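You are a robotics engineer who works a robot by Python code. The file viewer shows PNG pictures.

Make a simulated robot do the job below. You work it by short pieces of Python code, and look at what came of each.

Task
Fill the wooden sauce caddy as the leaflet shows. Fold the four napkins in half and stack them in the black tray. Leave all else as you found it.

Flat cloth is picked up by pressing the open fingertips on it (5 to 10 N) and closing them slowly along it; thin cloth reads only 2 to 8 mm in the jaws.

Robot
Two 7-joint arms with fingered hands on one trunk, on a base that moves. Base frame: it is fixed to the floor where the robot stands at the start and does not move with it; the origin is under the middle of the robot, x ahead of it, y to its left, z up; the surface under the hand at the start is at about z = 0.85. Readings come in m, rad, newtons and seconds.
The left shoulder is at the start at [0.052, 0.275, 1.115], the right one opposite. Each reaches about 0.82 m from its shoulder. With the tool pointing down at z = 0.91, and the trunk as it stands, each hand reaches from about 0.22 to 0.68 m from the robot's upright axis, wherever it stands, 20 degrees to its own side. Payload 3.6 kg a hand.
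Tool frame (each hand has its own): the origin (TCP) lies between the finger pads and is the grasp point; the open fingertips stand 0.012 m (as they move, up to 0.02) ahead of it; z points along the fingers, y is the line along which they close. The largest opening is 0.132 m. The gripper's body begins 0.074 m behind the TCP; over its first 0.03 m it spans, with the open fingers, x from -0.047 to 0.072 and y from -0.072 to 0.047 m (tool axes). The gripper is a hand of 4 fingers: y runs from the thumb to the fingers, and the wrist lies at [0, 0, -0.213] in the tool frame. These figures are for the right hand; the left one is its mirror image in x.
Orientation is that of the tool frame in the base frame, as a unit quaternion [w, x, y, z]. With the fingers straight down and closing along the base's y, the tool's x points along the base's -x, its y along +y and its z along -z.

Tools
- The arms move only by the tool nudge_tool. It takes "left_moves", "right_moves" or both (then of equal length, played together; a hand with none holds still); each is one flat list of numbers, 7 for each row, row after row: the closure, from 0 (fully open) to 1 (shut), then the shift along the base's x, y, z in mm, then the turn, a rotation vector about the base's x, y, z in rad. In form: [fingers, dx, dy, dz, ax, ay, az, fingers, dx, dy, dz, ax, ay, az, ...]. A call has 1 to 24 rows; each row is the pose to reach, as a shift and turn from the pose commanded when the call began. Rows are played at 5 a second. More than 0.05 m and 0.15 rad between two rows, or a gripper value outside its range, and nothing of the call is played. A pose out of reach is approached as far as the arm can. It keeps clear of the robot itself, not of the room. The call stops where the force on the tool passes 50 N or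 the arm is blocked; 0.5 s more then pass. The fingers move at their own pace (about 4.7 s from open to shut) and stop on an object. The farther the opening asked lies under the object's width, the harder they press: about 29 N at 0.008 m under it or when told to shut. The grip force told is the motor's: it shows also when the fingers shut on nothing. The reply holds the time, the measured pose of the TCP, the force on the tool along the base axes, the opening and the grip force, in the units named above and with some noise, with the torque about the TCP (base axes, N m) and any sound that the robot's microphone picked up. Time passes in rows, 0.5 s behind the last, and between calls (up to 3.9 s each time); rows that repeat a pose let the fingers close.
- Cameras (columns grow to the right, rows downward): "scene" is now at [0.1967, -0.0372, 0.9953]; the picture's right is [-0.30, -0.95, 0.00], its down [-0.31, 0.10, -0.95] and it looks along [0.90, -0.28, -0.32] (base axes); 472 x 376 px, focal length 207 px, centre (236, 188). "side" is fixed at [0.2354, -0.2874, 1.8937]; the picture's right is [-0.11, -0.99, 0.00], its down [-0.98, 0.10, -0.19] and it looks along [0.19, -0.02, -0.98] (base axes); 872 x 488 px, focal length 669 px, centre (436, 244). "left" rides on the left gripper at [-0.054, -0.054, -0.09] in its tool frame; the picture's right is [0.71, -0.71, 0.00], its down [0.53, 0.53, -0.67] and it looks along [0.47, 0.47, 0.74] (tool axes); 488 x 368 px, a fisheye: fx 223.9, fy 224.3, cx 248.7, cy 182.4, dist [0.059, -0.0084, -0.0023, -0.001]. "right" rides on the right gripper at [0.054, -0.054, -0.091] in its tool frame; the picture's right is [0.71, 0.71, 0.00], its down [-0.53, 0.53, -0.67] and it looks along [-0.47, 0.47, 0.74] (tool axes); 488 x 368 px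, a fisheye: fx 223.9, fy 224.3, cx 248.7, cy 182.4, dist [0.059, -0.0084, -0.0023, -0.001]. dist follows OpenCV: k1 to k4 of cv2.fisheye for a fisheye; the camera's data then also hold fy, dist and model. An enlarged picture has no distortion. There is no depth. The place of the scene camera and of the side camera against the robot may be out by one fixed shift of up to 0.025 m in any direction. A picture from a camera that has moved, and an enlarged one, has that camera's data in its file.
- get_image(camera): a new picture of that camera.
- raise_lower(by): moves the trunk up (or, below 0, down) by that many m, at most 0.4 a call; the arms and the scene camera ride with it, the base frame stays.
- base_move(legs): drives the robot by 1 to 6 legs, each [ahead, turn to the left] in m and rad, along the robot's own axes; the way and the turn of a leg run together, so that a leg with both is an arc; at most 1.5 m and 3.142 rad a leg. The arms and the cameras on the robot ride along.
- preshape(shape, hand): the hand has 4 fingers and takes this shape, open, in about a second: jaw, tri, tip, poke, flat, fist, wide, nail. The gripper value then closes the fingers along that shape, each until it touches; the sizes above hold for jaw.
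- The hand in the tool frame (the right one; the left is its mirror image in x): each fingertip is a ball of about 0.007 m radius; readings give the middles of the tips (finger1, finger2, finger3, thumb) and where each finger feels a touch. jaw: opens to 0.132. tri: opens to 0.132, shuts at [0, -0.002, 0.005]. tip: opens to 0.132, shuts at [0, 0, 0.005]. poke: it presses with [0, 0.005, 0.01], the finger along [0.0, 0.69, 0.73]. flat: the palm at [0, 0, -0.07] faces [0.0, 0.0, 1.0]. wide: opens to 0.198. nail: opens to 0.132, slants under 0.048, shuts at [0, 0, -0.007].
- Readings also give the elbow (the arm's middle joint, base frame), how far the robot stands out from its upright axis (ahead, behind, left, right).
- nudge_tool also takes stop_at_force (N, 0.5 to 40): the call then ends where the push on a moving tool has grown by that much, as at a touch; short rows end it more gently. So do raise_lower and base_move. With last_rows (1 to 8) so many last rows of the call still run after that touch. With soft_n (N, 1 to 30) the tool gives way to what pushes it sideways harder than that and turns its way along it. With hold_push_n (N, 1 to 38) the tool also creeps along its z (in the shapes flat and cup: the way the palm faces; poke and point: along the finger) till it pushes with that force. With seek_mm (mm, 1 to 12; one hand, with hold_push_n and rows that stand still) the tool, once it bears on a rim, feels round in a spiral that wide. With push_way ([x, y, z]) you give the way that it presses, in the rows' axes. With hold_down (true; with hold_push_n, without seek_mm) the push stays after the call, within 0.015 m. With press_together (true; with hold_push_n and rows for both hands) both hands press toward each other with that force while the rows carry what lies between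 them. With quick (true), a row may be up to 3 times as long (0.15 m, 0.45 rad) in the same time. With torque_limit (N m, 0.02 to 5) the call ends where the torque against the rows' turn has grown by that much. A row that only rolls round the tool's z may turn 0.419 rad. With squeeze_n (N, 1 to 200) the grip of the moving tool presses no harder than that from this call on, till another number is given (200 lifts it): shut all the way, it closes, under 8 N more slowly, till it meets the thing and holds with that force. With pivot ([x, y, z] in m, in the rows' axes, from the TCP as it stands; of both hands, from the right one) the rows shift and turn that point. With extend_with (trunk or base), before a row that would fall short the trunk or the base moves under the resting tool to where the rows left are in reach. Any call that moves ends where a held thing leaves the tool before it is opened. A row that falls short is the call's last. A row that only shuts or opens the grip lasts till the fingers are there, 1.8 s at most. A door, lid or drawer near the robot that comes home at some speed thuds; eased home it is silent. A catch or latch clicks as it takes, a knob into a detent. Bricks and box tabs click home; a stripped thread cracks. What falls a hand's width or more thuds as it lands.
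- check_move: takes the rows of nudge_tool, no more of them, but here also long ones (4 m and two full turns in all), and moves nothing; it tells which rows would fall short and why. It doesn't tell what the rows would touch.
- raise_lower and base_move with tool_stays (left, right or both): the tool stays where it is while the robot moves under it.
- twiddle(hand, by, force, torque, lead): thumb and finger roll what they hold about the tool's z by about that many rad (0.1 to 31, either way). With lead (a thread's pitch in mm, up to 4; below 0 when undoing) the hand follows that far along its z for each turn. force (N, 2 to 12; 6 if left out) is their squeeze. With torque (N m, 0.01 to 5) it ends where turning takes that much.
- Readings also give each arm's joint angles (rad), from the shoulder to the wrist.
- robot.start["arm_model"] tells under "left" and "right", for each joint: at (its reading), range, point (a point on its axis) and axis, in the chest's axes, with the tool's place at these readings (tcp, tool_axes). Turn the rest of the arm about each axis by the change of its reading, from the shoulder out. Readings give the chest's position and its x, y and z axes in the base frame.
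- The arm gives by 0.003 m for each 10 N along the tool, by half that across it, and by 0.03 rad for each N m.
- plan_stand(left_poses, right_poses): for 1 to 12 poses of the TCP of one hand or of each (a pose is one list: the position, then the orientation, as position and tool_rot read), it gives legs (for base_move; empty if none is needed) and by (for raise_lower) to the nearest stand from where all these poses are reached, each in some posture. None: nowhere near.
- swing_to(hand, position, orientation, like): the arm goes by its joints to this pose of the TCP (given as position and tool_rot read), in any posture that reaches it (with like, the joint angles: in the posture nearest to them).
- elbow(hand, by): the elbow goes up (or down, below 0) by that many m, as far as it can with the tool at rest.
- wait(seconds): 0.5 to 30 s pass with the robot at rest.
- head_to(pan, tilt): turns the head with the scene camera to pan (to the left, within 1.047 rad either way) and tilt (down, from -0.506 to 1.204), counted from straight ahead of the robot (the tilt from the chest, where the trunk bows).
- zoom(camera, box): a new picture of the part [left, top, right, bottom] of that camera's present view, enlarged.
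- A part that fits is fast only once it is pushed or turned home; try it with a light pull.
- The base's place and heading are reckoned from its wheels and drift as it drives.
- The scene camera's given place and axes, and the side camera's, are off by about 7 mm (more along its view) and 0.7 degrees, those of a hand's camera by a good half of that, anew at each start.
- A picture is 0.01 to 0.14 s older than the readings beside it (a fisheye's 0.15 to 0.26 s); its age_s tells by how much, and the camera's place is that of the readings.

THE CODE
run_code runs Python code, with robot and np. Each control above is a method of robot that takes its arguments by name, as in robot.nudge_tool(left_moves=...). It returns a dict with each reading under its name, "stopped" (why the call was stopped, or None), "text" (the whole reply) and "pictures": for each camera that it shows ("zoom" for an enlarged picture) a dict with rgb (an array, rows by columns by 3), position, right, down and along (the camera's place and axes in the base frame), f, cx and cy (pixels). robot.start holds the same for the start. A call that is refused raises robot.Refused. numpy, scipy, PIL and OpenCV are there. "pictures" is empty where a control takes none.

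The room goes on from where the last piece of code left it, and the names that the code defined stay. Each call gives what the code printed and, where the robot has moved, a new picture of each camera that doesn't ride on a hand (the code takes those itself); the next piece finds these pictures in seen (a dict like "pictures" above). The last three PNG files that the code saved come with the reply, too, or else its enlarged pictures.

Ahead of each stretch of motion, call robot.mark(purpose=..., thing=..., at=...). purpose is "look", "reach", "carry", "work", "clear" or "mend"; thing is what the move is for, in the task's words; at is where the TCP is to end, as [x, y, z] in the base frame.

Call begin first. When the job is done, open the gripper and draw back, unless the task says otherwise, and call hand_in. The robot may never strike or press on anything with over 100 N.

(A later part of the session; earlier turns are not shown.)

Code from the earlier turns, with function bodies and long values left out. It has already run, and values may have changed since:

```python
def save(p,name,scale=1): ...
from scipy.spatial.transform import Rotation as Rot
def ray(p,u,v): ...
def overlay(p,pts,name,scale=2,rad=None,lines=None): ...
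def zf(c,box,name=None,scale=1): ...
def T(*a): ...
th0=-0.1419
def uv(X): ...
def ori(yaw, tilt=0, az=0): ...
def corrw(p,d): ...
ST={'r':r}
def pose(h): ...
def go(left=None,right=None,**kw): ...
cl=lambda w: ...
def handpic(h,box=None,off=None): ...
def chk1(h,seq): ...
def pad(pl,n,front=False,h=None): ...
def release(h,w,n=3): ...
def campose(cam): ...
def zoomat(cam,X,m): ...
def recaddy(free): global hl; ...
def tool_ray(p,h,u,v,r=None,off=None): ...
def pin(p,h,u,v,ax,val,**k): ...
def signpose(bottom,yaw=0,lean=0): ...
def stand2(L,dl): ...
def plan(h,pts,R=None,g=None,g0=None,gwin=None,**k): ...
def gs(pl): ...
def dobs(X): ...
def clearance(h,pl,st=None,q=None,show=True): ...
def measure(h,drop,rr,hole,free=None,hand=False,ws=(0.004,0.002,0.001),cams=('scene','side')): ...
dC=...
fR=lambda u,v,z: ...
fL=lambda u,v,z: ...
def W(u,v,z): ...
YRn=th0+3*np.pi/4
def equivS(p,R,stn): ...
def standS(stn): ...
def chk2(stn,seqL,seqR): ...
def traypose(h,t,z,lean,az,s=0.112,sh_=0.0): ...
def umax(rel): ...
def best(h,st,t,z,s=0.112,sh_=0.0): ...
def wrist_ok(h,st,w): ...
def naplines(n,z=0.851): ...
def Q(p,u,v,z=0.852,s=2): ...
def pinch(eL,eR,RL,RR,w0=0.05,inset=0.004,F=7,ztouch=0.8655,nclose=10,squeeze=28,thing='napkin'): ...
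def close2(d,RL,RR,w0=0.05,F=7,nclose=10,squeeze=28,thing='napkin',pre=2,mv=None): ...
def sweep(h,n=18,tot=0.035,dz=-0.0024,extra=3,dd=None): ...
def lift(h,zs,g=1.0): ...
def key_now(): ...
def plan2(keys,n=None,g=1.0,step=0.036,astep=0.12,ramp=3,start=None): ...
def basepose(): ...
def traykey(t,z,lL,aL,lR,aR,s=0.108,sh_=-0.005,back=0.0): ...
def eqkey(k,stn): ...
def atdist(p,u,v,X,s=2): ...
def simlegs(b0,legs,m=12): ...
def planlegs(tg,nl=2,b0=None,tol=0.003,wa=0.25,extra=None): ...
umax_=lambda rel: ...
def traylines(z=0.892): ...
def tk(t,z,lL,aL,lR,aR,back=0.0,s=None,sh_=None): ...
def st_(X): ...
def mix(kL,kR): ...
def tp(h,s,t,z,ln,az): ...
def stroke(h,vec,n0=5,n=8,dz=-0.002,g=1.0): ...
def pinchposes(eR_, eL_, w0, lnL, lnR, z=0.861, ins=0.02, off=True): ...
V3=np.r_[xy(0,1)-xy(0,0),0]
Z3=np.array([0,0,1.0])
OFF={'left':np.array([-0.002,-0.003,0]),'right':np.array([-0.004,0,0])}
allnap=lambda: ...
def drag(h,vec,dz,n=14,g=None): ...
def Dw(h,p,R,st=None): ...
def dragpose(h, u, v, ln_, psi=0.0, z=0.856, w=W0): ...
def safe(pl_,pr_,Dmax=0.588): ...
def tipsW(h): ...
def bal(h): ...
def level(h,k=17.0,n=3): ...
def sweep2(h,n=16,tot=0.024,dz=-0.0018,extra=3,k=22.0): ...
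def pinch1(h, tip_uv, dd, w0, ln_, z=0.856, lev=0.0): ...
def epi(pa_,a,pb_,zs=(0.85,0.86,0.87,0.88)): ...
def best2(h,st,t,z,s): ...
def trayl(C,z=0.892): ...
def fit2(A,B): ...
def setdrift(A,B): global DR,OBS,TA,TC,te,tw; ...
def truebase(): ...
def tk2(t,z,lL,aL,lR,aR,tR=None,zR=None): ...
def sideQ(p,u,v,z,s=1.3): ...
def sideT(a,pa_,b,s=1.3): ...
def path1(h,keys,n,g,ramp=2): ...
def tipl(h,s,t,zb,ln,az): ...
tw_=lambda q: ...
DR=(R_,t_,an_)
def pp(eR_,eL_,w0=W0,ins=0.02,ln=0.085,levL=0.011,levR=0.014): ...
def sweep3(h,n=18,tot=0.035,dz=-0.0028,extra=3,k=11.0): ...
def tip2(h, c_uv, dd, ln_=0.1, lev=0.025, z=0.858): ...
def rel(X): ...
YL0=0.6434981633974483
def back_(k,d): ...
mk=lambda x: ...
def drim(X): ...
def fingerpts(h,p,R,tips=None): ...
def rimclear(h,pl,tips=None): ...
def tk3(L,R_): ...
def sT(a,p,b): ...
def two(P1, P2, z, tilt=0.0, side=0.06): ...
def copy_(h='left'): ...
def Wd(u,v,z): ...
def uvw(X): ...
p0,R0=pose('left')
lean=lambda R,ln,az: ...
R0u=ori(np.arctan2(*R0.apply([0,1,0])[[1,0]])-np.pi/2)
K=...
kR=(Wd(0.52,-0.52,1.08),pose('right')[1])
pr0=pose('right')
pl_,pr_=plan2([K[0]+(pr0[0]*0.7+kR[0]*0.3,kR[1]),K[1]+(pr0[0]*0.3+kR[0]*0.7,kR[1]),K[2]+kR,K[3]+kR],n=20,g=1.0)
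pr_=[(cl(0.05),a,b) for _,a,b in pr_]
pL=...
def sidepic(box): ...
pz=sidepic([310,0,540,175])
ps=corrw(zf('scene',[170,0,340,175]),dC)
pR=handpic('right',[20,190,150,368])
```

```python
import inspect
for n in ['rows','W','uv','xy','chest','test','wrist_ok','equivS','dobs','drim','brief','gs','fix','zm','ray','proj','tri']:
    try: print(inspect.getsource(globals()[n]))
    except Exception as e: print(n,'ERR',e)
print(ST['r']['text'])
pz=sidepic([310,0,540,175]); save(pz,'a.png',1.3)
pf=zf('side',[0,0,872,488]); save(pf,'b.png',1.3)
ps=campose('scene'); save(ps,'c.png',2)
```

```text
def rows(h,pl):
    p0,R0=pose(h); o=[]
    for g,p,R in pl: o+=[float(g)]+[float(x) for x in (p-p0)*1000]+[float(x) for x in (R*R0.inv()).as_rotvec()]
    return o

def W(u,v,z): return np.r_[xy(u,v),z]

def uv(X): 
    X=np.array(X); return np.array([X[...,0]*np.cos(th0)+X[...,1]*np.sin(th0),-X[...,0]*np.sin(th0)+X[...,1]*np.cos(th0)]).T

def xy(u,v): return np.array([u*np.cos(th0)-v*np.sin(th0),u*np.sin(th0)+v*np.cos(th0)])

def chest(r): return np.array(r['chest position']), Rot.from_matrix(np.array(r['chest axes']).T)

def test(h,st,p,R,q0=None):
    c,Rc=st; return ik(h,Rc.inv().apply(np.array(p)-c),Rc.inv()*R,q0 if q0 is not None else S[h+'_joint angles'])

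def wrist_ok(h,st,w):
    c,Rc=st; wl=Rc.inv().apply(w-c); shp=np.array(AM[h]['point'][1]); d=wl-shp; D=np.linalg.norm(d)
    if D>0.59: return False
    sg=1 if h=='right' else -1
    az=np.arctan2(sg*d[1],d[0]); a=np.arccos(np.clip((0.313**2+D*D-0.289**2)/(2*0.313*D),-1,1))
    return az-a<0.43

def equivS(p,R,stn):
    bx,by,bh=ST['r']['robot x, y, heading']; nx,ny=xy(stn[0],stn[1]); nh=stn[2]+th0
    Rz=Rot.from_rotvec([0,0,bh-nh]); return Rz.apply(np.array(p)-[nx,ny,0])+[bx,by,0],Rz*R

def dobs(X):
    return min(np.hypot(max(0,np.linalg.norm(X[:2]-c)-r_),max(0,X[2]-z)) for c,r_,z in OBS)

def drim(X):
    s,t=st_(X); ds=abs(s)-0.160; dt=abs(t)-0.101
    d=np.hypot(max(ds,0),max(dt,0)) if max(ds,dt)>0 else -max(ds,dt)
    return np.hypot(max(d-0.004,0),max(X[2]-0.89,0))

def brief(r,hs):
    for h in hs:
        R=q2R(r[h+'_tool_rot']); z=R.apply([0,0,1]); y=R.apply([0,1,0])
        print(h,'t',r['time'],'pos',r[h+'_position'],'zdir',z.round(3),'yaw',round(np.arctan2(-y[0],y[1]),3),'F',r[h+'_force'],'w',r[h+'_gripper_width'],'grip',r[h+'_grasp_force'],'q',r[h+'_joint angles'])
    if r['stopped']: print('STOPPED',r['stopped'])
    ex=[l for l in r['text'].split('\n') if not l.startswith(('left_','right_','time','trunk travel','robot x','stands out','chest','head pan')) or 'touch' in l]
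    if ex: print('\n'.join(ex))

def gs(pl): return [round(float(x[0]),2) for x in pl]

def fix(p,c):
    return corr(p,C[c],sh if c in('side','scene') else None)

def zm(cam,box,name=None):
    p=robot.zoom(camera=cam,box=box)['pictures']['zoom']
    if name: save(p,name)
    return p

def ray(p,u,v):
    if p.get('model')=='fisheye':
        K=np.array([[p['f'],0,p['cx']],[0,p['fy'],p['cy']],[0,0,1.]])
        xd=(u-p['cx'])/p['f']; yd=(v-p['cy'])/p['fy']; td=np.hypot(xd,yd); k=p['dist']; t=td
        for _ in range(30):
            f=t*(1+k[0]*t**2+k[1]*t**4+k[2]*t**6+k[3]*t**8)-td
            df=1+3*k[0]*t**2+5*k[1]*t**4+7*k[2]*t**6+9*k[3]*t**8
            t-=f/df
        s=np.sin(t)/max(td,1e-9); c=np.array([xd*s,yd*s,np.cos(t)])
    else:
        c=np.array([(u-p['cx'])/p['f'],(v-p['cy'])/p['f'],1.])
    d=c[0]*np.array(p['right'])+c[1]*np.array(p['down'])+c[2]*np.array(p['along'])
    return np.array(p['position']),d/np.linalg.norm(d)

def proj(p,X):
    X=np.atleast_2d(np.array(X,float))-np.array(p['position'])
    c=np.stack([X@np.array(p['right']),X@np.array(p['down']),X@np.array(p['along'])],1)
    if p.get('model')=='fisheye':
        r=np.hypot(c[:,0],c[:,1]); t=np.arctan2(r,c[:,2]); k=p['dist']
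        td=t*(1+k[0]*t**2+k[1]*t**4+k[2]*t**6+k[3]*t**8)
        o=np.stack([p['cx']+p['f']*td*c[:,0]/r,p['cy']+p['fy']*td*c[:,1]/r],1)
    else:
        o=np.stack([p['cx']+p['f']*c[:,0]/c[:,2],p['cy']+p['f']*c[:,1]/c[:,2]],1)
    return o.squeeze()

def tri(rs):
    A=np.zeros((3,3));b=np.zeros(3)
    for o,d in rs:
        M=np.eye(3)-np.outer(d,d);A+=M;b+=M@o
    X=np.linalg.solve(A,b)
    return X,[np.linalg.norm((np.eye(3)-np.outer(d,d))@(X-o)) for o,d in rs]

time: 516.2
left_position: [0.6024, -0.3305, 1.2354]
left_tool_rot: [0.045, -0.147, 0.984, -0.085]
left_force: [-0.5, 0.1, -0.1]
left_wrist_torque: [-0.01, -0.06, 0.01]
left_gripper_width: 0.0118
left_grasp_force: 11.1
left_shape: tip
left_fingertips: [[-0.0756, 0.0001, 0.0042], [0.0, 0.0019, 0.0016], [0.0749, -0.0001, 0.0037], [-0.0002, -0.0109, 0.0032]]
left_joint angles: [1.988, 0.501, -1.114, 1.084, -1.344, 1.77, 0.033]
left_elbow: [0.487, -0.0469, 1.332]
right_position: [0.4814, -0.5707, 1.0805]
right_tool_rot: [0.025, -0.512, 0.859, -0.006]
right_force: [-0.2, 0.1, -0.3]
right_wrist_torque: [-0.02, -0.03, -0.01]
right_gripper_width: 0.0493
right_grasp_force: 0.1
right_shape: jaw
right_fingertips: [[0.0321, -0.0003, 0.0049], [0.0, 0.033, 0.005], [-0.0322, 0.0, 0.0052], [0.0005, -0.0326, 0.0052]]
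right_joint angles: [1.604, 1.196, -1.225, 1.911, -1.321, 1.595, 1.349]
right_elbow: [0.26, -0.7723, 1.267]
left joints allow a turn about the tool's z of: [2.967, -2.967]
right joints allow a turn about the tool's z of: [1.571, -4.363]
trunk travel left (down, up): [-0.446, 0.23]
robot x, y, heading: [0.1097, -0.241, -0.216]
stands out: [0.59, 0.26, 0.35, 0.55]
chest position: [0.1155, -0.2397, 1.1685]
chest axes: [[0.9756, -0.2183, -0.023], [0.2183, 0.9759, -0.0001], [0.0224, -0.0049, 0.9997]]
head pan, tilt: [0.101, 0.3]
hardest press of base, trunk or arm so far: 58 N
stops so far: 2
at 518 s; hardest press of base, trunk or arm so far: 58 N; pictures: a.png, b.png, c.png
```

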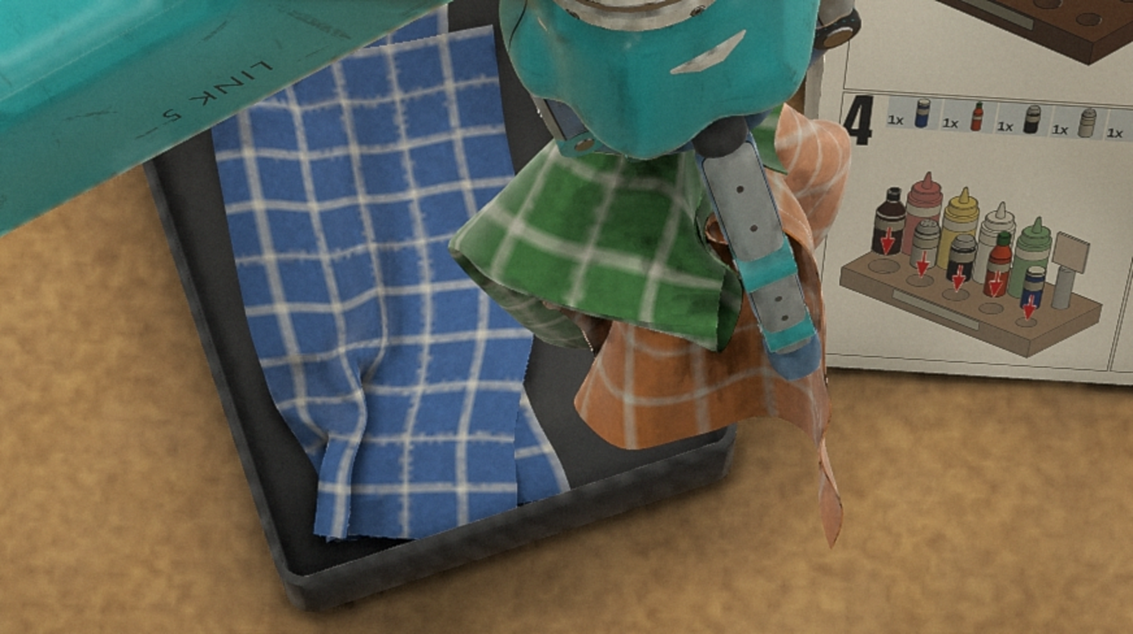

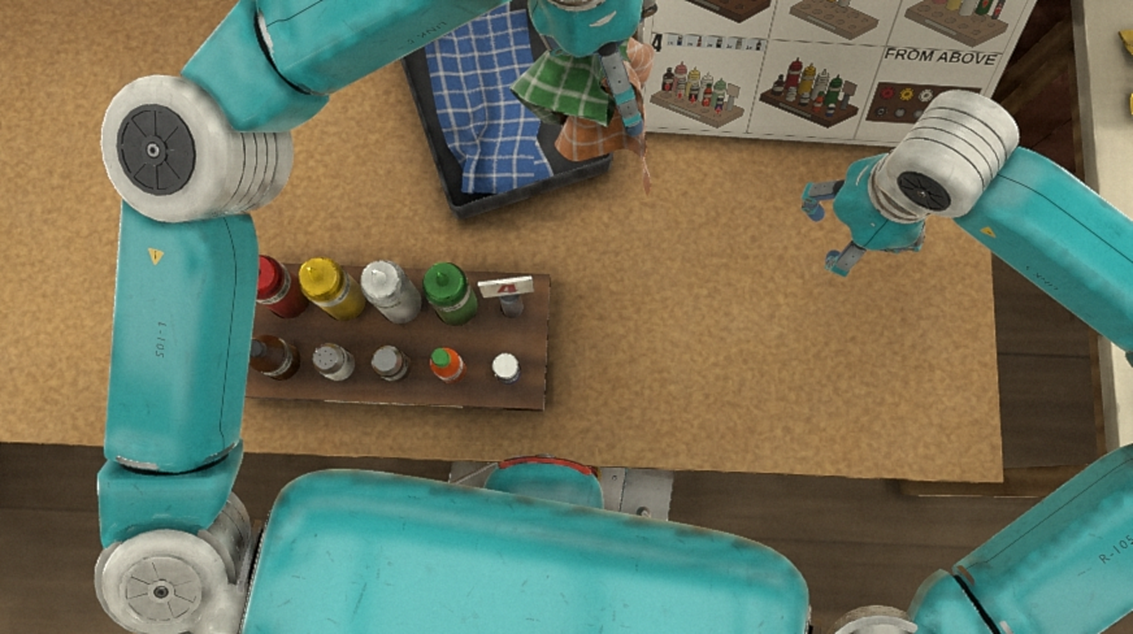

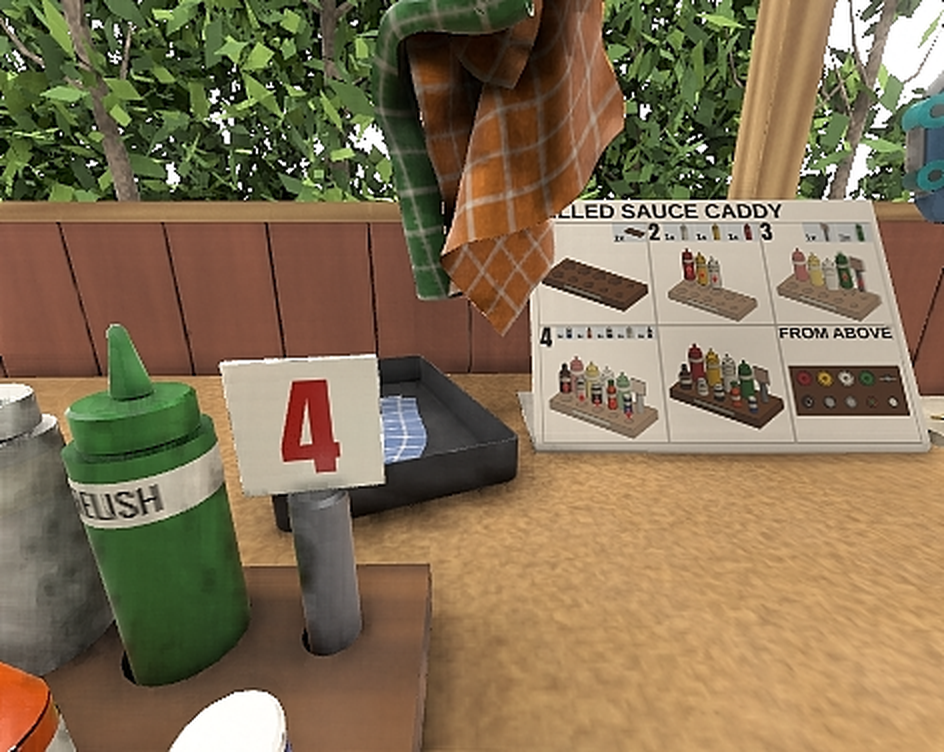

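```python
ps=corrw(zf('scene',[150,0,370,180]),dC); save(ps,'a.png',2)
pR=handpic('right'); save(pR,'b.png',2)
pL=handpic('left'); save(pL,'c.png',2)
print(ps['rgb'].shape,pR['rgb'].shape)
print(ps['position'],pR['position'],pL['position'])
```

```text
(376, 472, 3) (368, 488, 3)
[ 0.2976 -0.2799  1.0577] [ 0.4959 -0.6484  1.1693] [ 0.6529 -0.3523  1.3332]
at 518 s; hardest press of base, trunk or arm so far: 58 N; pictures: a.png, b.png, c.png
```

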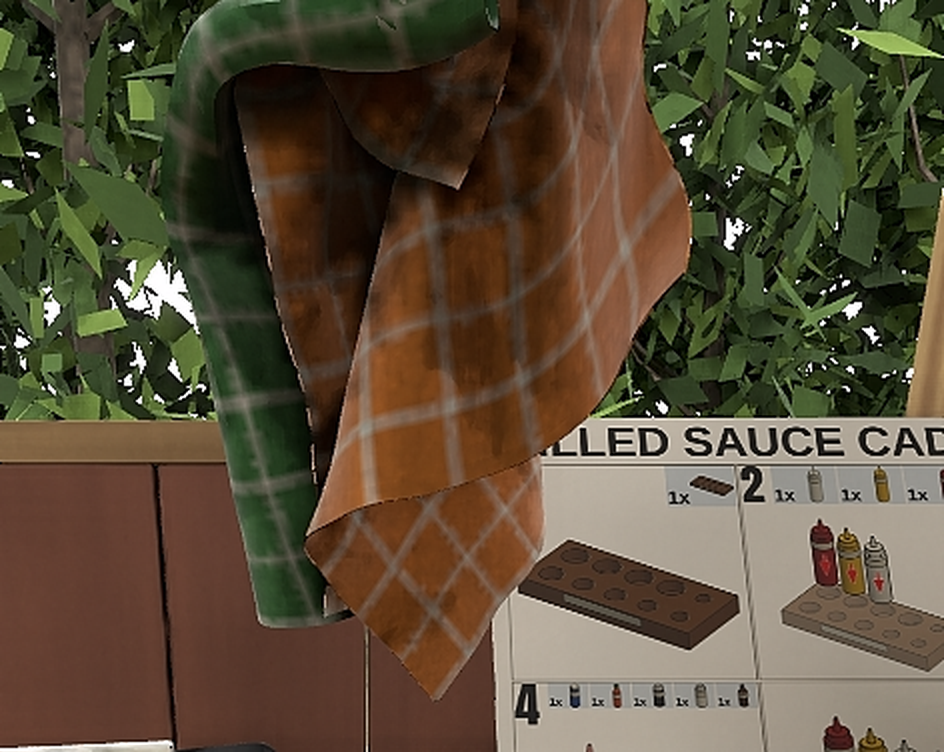

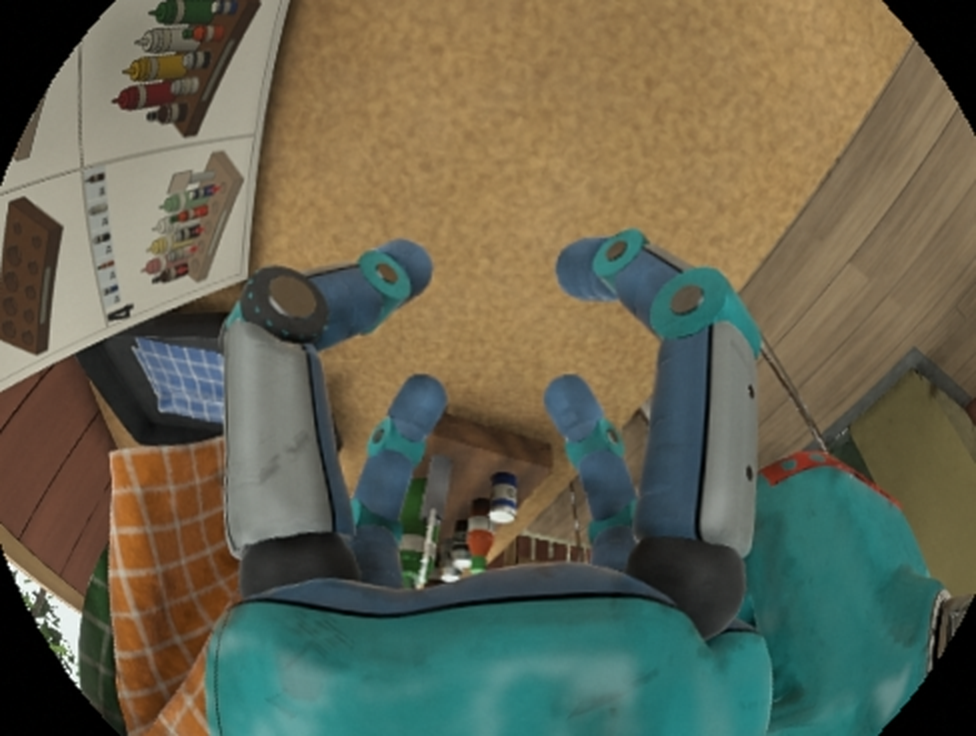

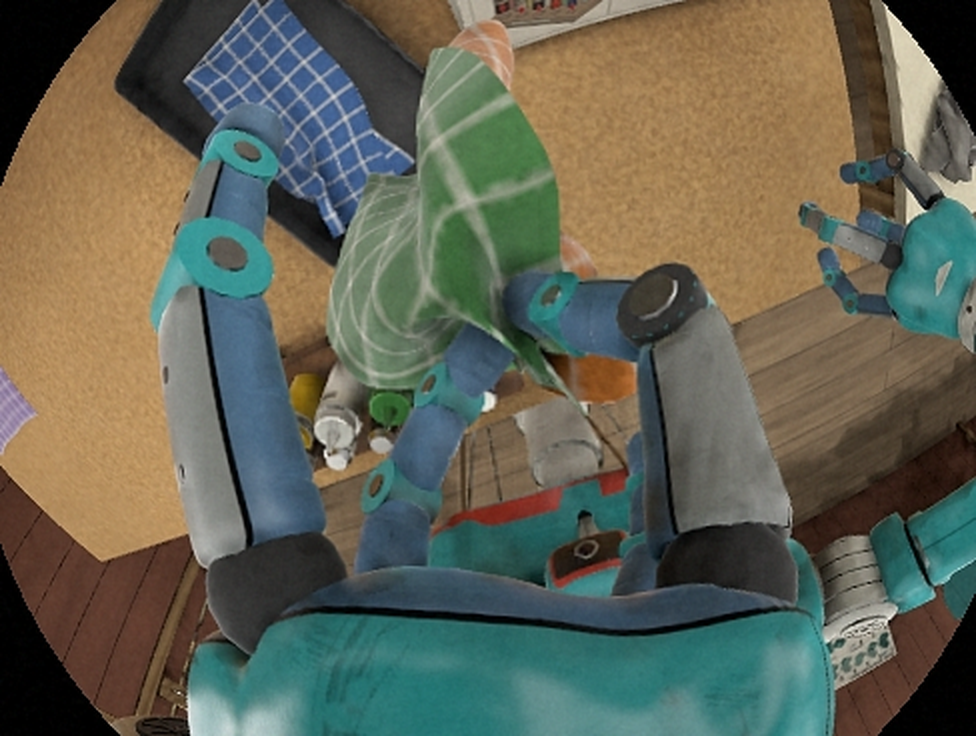

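```python
def epi(p,s,u,v,q,sq,name,rng=(0.1,1.2)):
    o,d=ray(p,u/s,v/s); overlay(q,None,name,sq,lines=[o+d*np.linspace(*rng,80)[:,None]])
X,e=T((ps,2,437,700),(pR,2,111,451)); print('lowest',X,uvw(X),e)
for c in [(683,277),(692,240),(690,262)]:
    X1,e=T((ps,2,*c),(pz,1.3,833,547)); print('C1',c,X1,uvw(X1),e)
epi(pz,1.3,833,547,ps,2,'a.png',(0.5,1.1))
pR2=handpic('right',[20,190,180,368]); epi(pz,1.3,833,547,pR2,2,'b.png',(0.5,1.1))
overlay(pz,[X,X1],'c.png',1.3)
```

```text
lowest [ 0.7164 -0.3516  1.0028] [ 0.736 -0.282] [32.6 32.6]
C1 (683, 277) [ 0.5141 -0.3771  1.1107] [ 0.536 -0.324] [0.4 0.4]
C1 (692, 240) [ 0.5115 -0.3767  1.1175] [ 0.534 -0.324] [0.9 0.9]
C1 (690, 262) [ 0.5129 -0.3773  1.1135] [ 0.535 -0.324] [1. 1.]
at 518 s; hardest press of base, trunk or arm so far: 58 N; pictures: a.png, b.png, c.png
```

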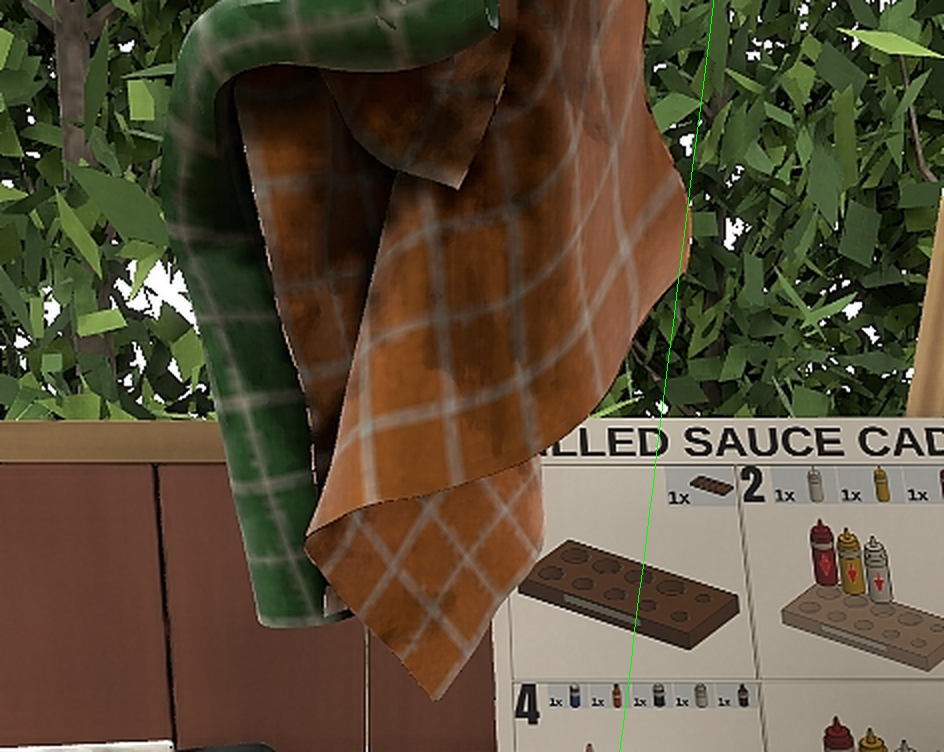

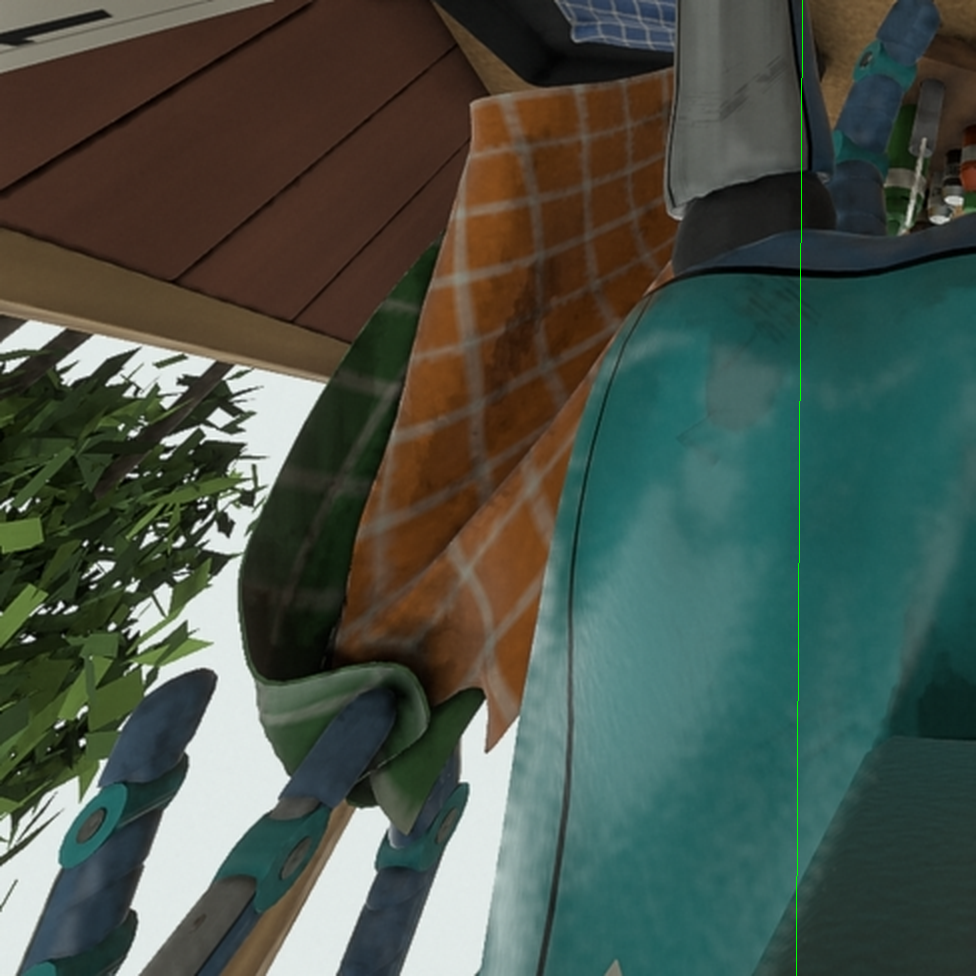

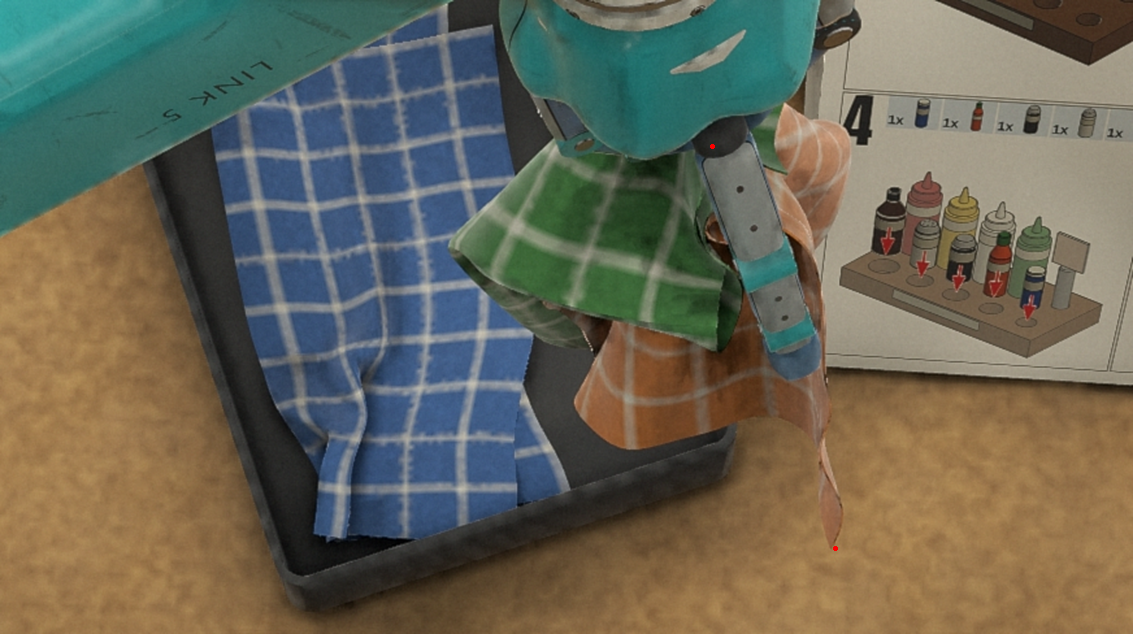

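```python
print(YRn, 3*np.pi/4+th0)
o,d1=ray(pz,833/1.3,547/1.3); _,d2=ray(pz,823/1.3,400/1.3); nrm=np.cross(d1,d2); nrm/=np.linalg.norm(nrm); print(nrm,o)
def onpl(p,u,v,s,X0,n):
    o,d=ray(p,u/s,v/s); return o+d*((X0-o)@n)/(d@n)
C1=T((ps,2,683,277),(pz,1.3,833,547))[0]
for c in [(683,277),(690,240),(688,200),(675,165),(645,105),(645,0),(640,340),(600,400),(540,455)]:
    X=onpl(ps,*c,2,C1,nrm); print(c,X.round(3),(X-C1).round(3),np.linalg.norm(X-C1).round(3))
print(tipsW('left').round(3))
pz2=sidepic([450,90,510,160]); save(pz2,'a.png',1)
ps2=corrw(zf('scene',[270,10,340,110]),dC); save(ps2,'b.png',2)
```

```text
2.2142944901923447 2.2142944901923447
[ 0.0057 -0.9936  0.1127] [ 0.2528 -0.2918  1.872 ]
(683, 277) [ 0.513 -0.377  1.111] [-0.001 -0.    -0.   ] 0.001
(690, 240) [ 0.51  -0.376  1.117] [-0.004  0.001  0.006] 0.008
(688, 200) [ 0.511 -0.375  1.125] [-0.003  0.002  0.014] 0.015
(675, 165) [ 0.517 -0.374  1.134] [0.003 0.003 0.023] 0.023
(645, 105) [ 0.532 -0.372  1.151] [0.018 0.005 0.04 ] 0.044
(645, 0) [ 0.532 -0.37   1.171] [0.017 0.007 0.06 ] 0.063
(640, 340) [ 0.537 -0.378  1.102] [ 0.023 -0.001 -0.009] 0.025
(600, 400) [ 0.566 -0.379  1.091] [ 0.052 -0.002 -0.02 ] 0.056
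(540, 455) [ 0.627 -0.38   1.079] [ 0.113 -0.003 -0.031] 0.117
[[ 0.673 -0.312  1.236]
 [ 0.6   -0.332  1.233]
 [ 0.529 -0.356  1.227]
 [ 0.604 -0.344  1.234]]
at 518 s; hardest press of base, trunk or arm so far: 58 N; pictures: a.png, b.png
```

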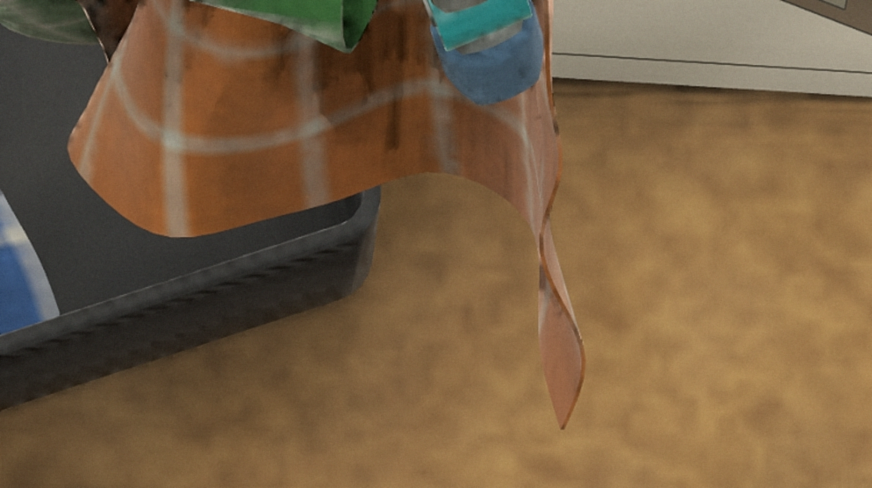

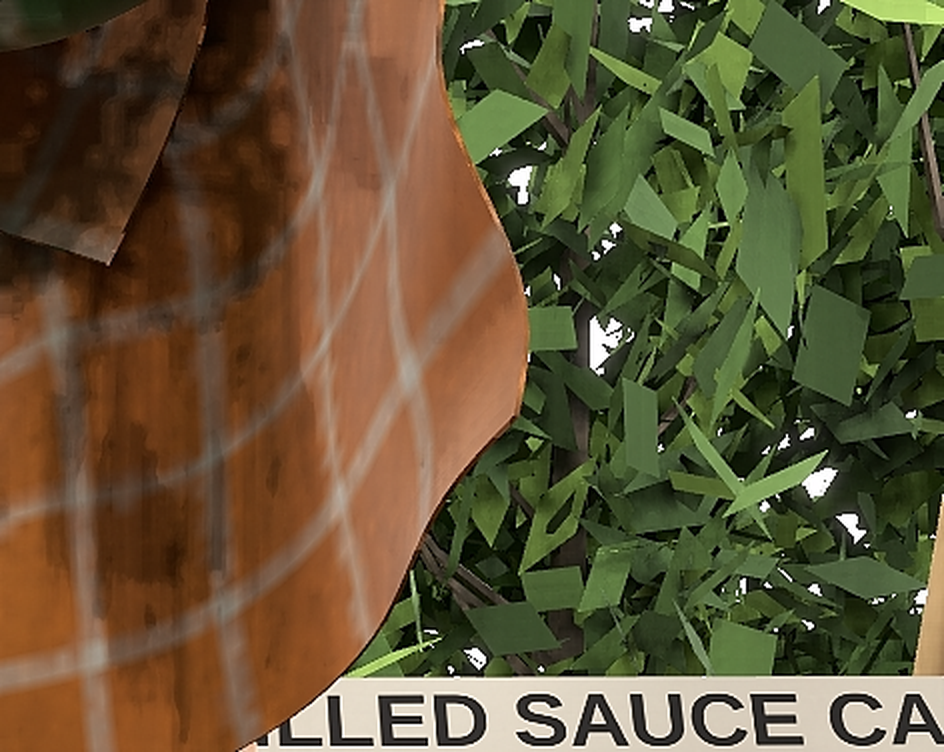

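```python
def airR(h,zd,hem):
    # hand z along zd, the sheet (hem toward the other hand) through the finger gap, camera on the -t side as in the tray
    z=np.array(zd,float); z/=np.linalg.norm(z); e=np.array(hem,float); e-=z*(e@z); e/=np.linalg.norm(e)
    R0=ori(YL0 if h=='left' else YRn); e0=-V3 if h=='left' else V3
    M0=np.array([e0,np.cross(-Z3,e0),-Z3]).T; M=np.array([e,np.cross(z,e),z]).T
    return Rot.from_matrix(M@M0.T)*R0
eu=np.array([0.52,0.09,0.85]); el=np.array([0.87,-0.04,-0.5])
Pg=C1+0.02*eu+0.02*el
for zd in (el,[0.87,0.1,-0.5],[0.87,0.25,-0.5],[0.95,0.1,-0.3]):
    R=airR('right',zd,eu); p=Pg-R.apply([0,0,0.005])-OFF['right']; pre=p-R.apply([0,0,0.06])
    pr_=plan('right',[pre+[0,-0.08,0.0],pre,p],R,cl(0.066),rwin=(0,0.6))
    print(zd,len(pr_),R.apply([.054,-.054,0]).round(3)); safe(None,pr_)
```

```text
[ 0.87 -0.04 -0.5 ] 16 [ 0.001 -0.076  0.008]
right Dmax 0.388 q2min 0.69 clear [0.127 0.107 0.223 0.198] g 0.5 0.5
every row is in reach
[0.87, 0.1, -0.5] 16 [ 0.01  -0.076  0.002]
right Dmax 0.388 q2min 0.74 clear [0.134 0.112 0.23  0.21 ] g 0.5 0.5
every row is in reach
[0.87, 0.25, -0.5] 16 [ 0.019 -0.074 -0.004]
right Dmax 0.389 q2min 0.8 clear [0.142 0.117 0.237 0.223] g 0.5 0.5
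right hand would fall short: row 10 (row 10: joint 4, 6 at its end (1 is at the shoulder); short by 0.009 m and 0.017 rad; another posture of the arm reaches the last pose; with extend_with the robot looks for a place from which the rows are in reach)
[0.95, 0.1, -0.3] 18 [ 0.009 -0.076  0.003]
right Dmax 0.387 q2min 0.72 clear [0.122 0.104 0.219 0.187] g 0.5 0.5
right hand would fall short: row 8, 9, 10, 11, 12, 13, 14, 15 (row 8: joint 4 at its end (1 is at the shoulder); short by 0.006 m and 0.052 rad; another posture of the arm reaches the last pose; with extend_with the robot looks for a place from which the rows are in reach)
at 518 s; hardest press of base, trunk or arm so far: 58 N; pictures: scene, side
```

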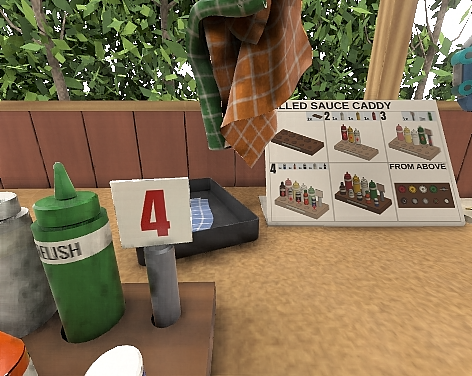

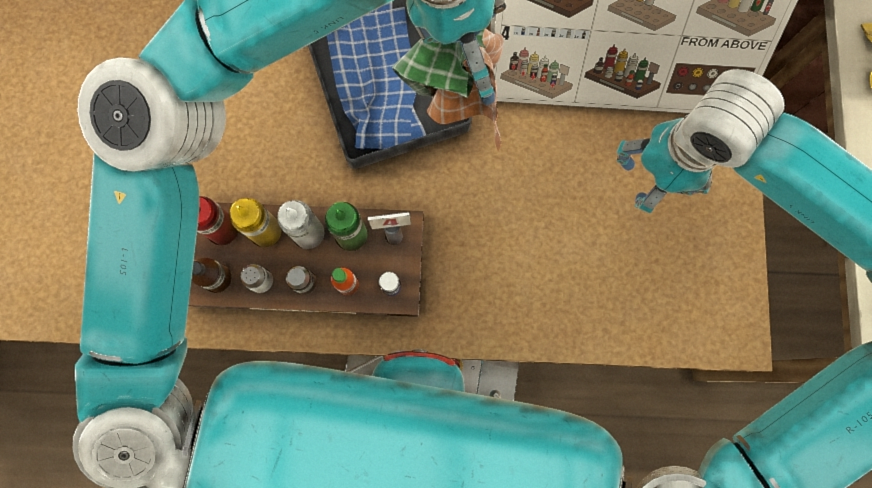

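```python
zd=np.array([0.85,-0.02,-0.53]); R=airR('right',zd,eu); p=Pg-R.apply([0,0,0.005])-OFF['right']; pre=p-R.apply([0,0,0.043])
pr_=plan('right',[pre+[-0.005,-0.07,0.0],pre],R,cl(0.062),rwin=(0,0.85))
if safe(None,pr_):
    robot.mark(purpose='reach',thing='orange napkin (free corner)',at=[float(x) for x in p])
    go(None,pr_)
    pR=handpic('right'); overlay(pR,[C1,Pg],'a.png',2)
    pz=sidepic([400,60,560,200]); overlay(pz,[C1,Pg]+list(tipsW('right')),'b.png',1.3)
    ps=campose('scene'); overlay(ps,[C1,Pg]+list(tipsW('right')),'c.png',2)
```

```text
right Dmax 0.388 q2min 0.74 clear [0.15  0.123 0.243 0.237] g 0.53 0.53
every row is in reach
right t 521.0 pos [0.5057, -0.3743, 1.143] zdir [ 0.847 -0.022 -0.53 ] yaw 0.549 F [-0.3, 0.8, -0.7] w 0.0611 grip 0.0 q [1.81, 0.733, -1.269, 2.368, -2.253, 1.686, 2.51]
right joints allow a turn about the tool's z of: [0.698, -6.283]
hardest press of base, trunk or arm so far: 58 N
stops so far: 2
at 521 s; hardest press of base, trunk or arm so far: 58 N; pictures: scene, side, a.png, b.png, c.png
```

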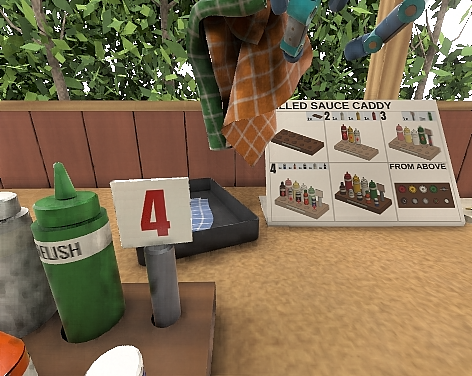

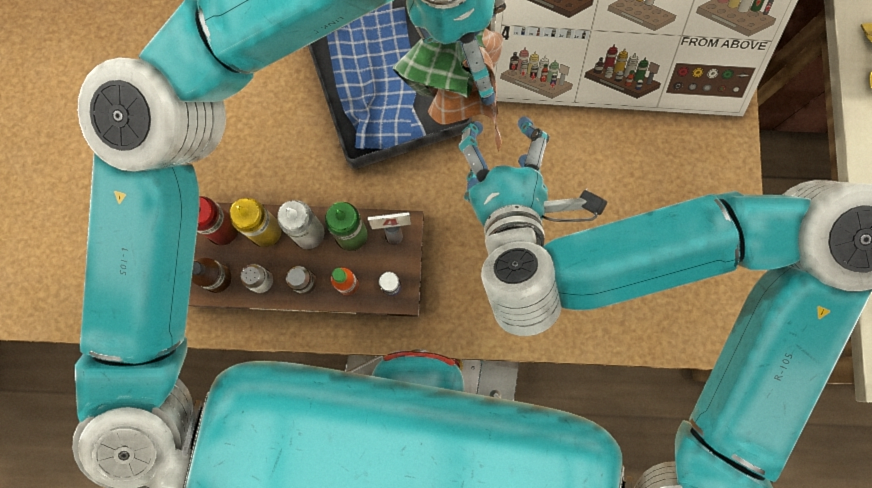

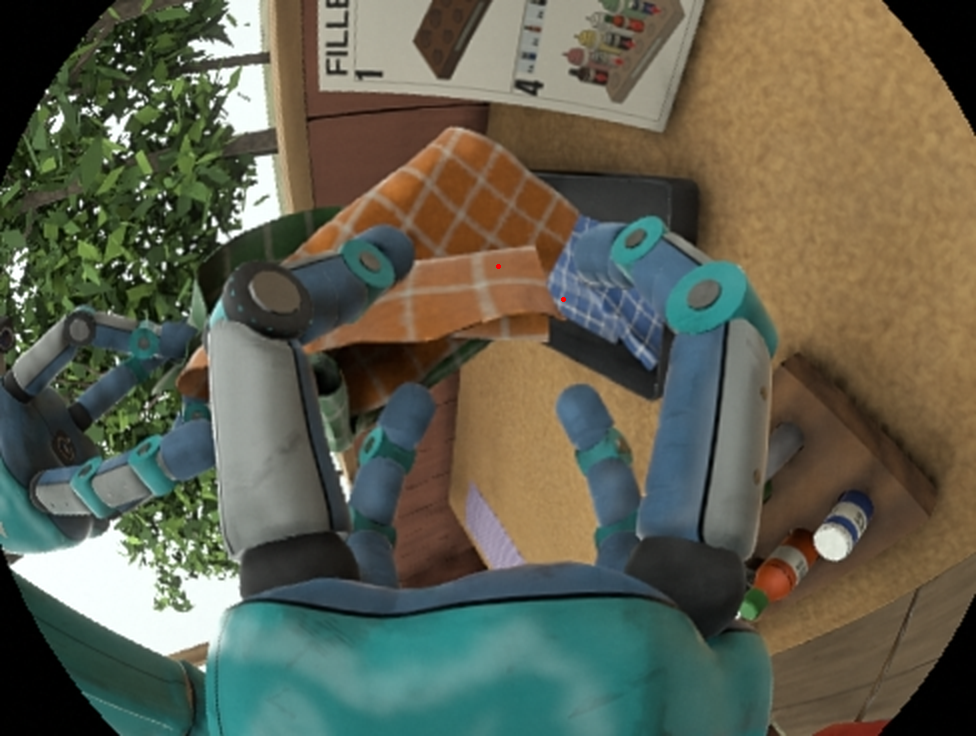

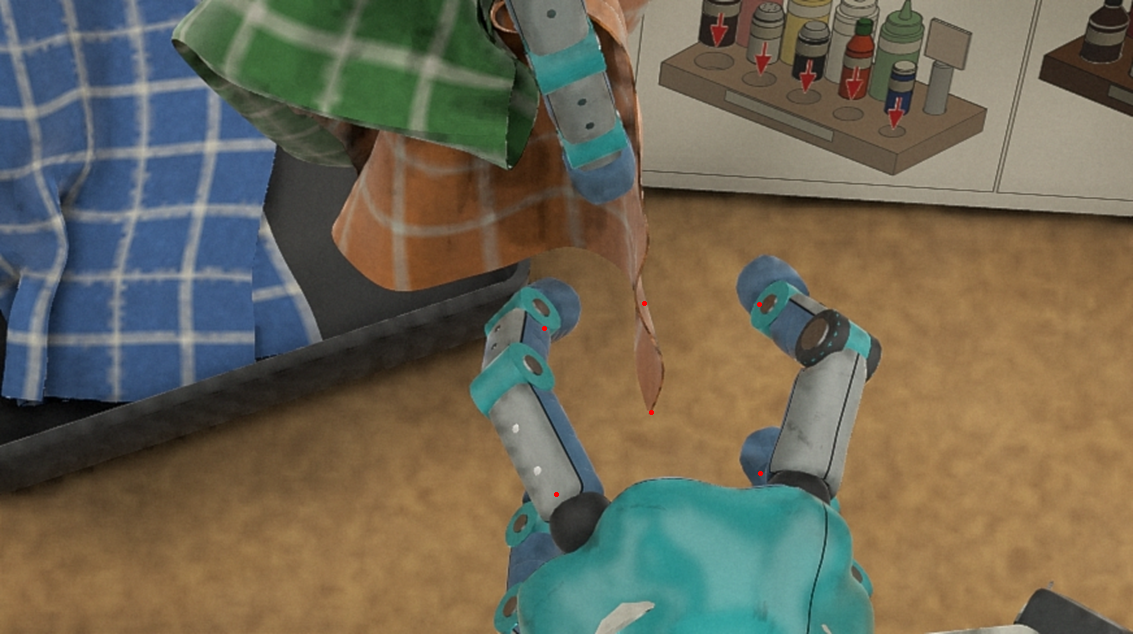

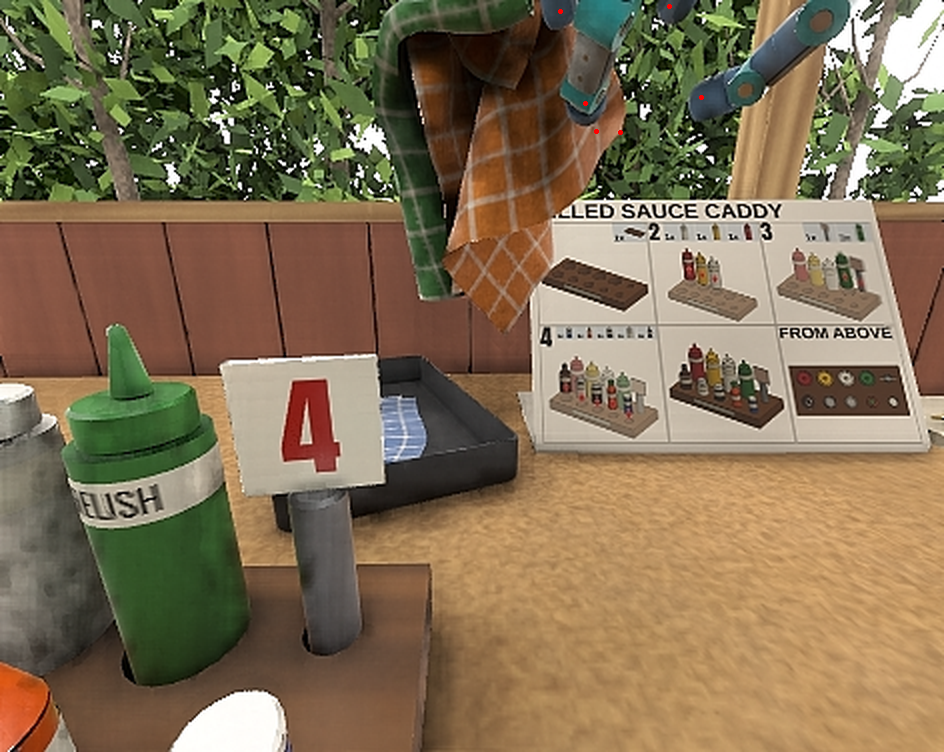

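```python
p0,R0=pose('right'); p=p0+R0.apply([0,0,0.035])+[0,0.002,0]
robot.mark(purpose='reach',thing='orange napkin (free corner)',at=[float(x) for x in p])
pr_=plan('right',[p],R0,1.0,n=4,ramp=1); pr_=pr_+[pr_[-1]]*7
go(None,pr_,squeeze_n=25)
print(ST['r']['right_fingertips'])
pR=handpic('right',[160,90,330,230]); save(pR,'a.png',2)
pz=sidepic([400,60,560,200]); save(pz,'b.png',1.3)
```

```text
right t 523.7 pos [0.5349, -0.3744, 1.1243] zdir [ 0.847 -0.022 -0.53 ] yaw 0.549 F [-0.3, 0.9, -0.5] w 0.0 grip 14.0 q [1.772, 0.721, -1.333, 2.288, -2.337, 1.609, 2.471]
right joints allow a turn about the tool's z of: [1.047, -6.283]
hardest press of base, trunk or arm so far: 58 N
stops so far: 2
[[0.0077, 0.0001, 0.0099], [-0.0002, 0.0091, 0.0103], [-0.0083, -0.0006, 0.0074], [0.0007, -0.0073, 0.0065]]
at 525 s; hardest press of base, trunk or arm so far: 58 N; pictures: scene, side, a.png, b.png
```

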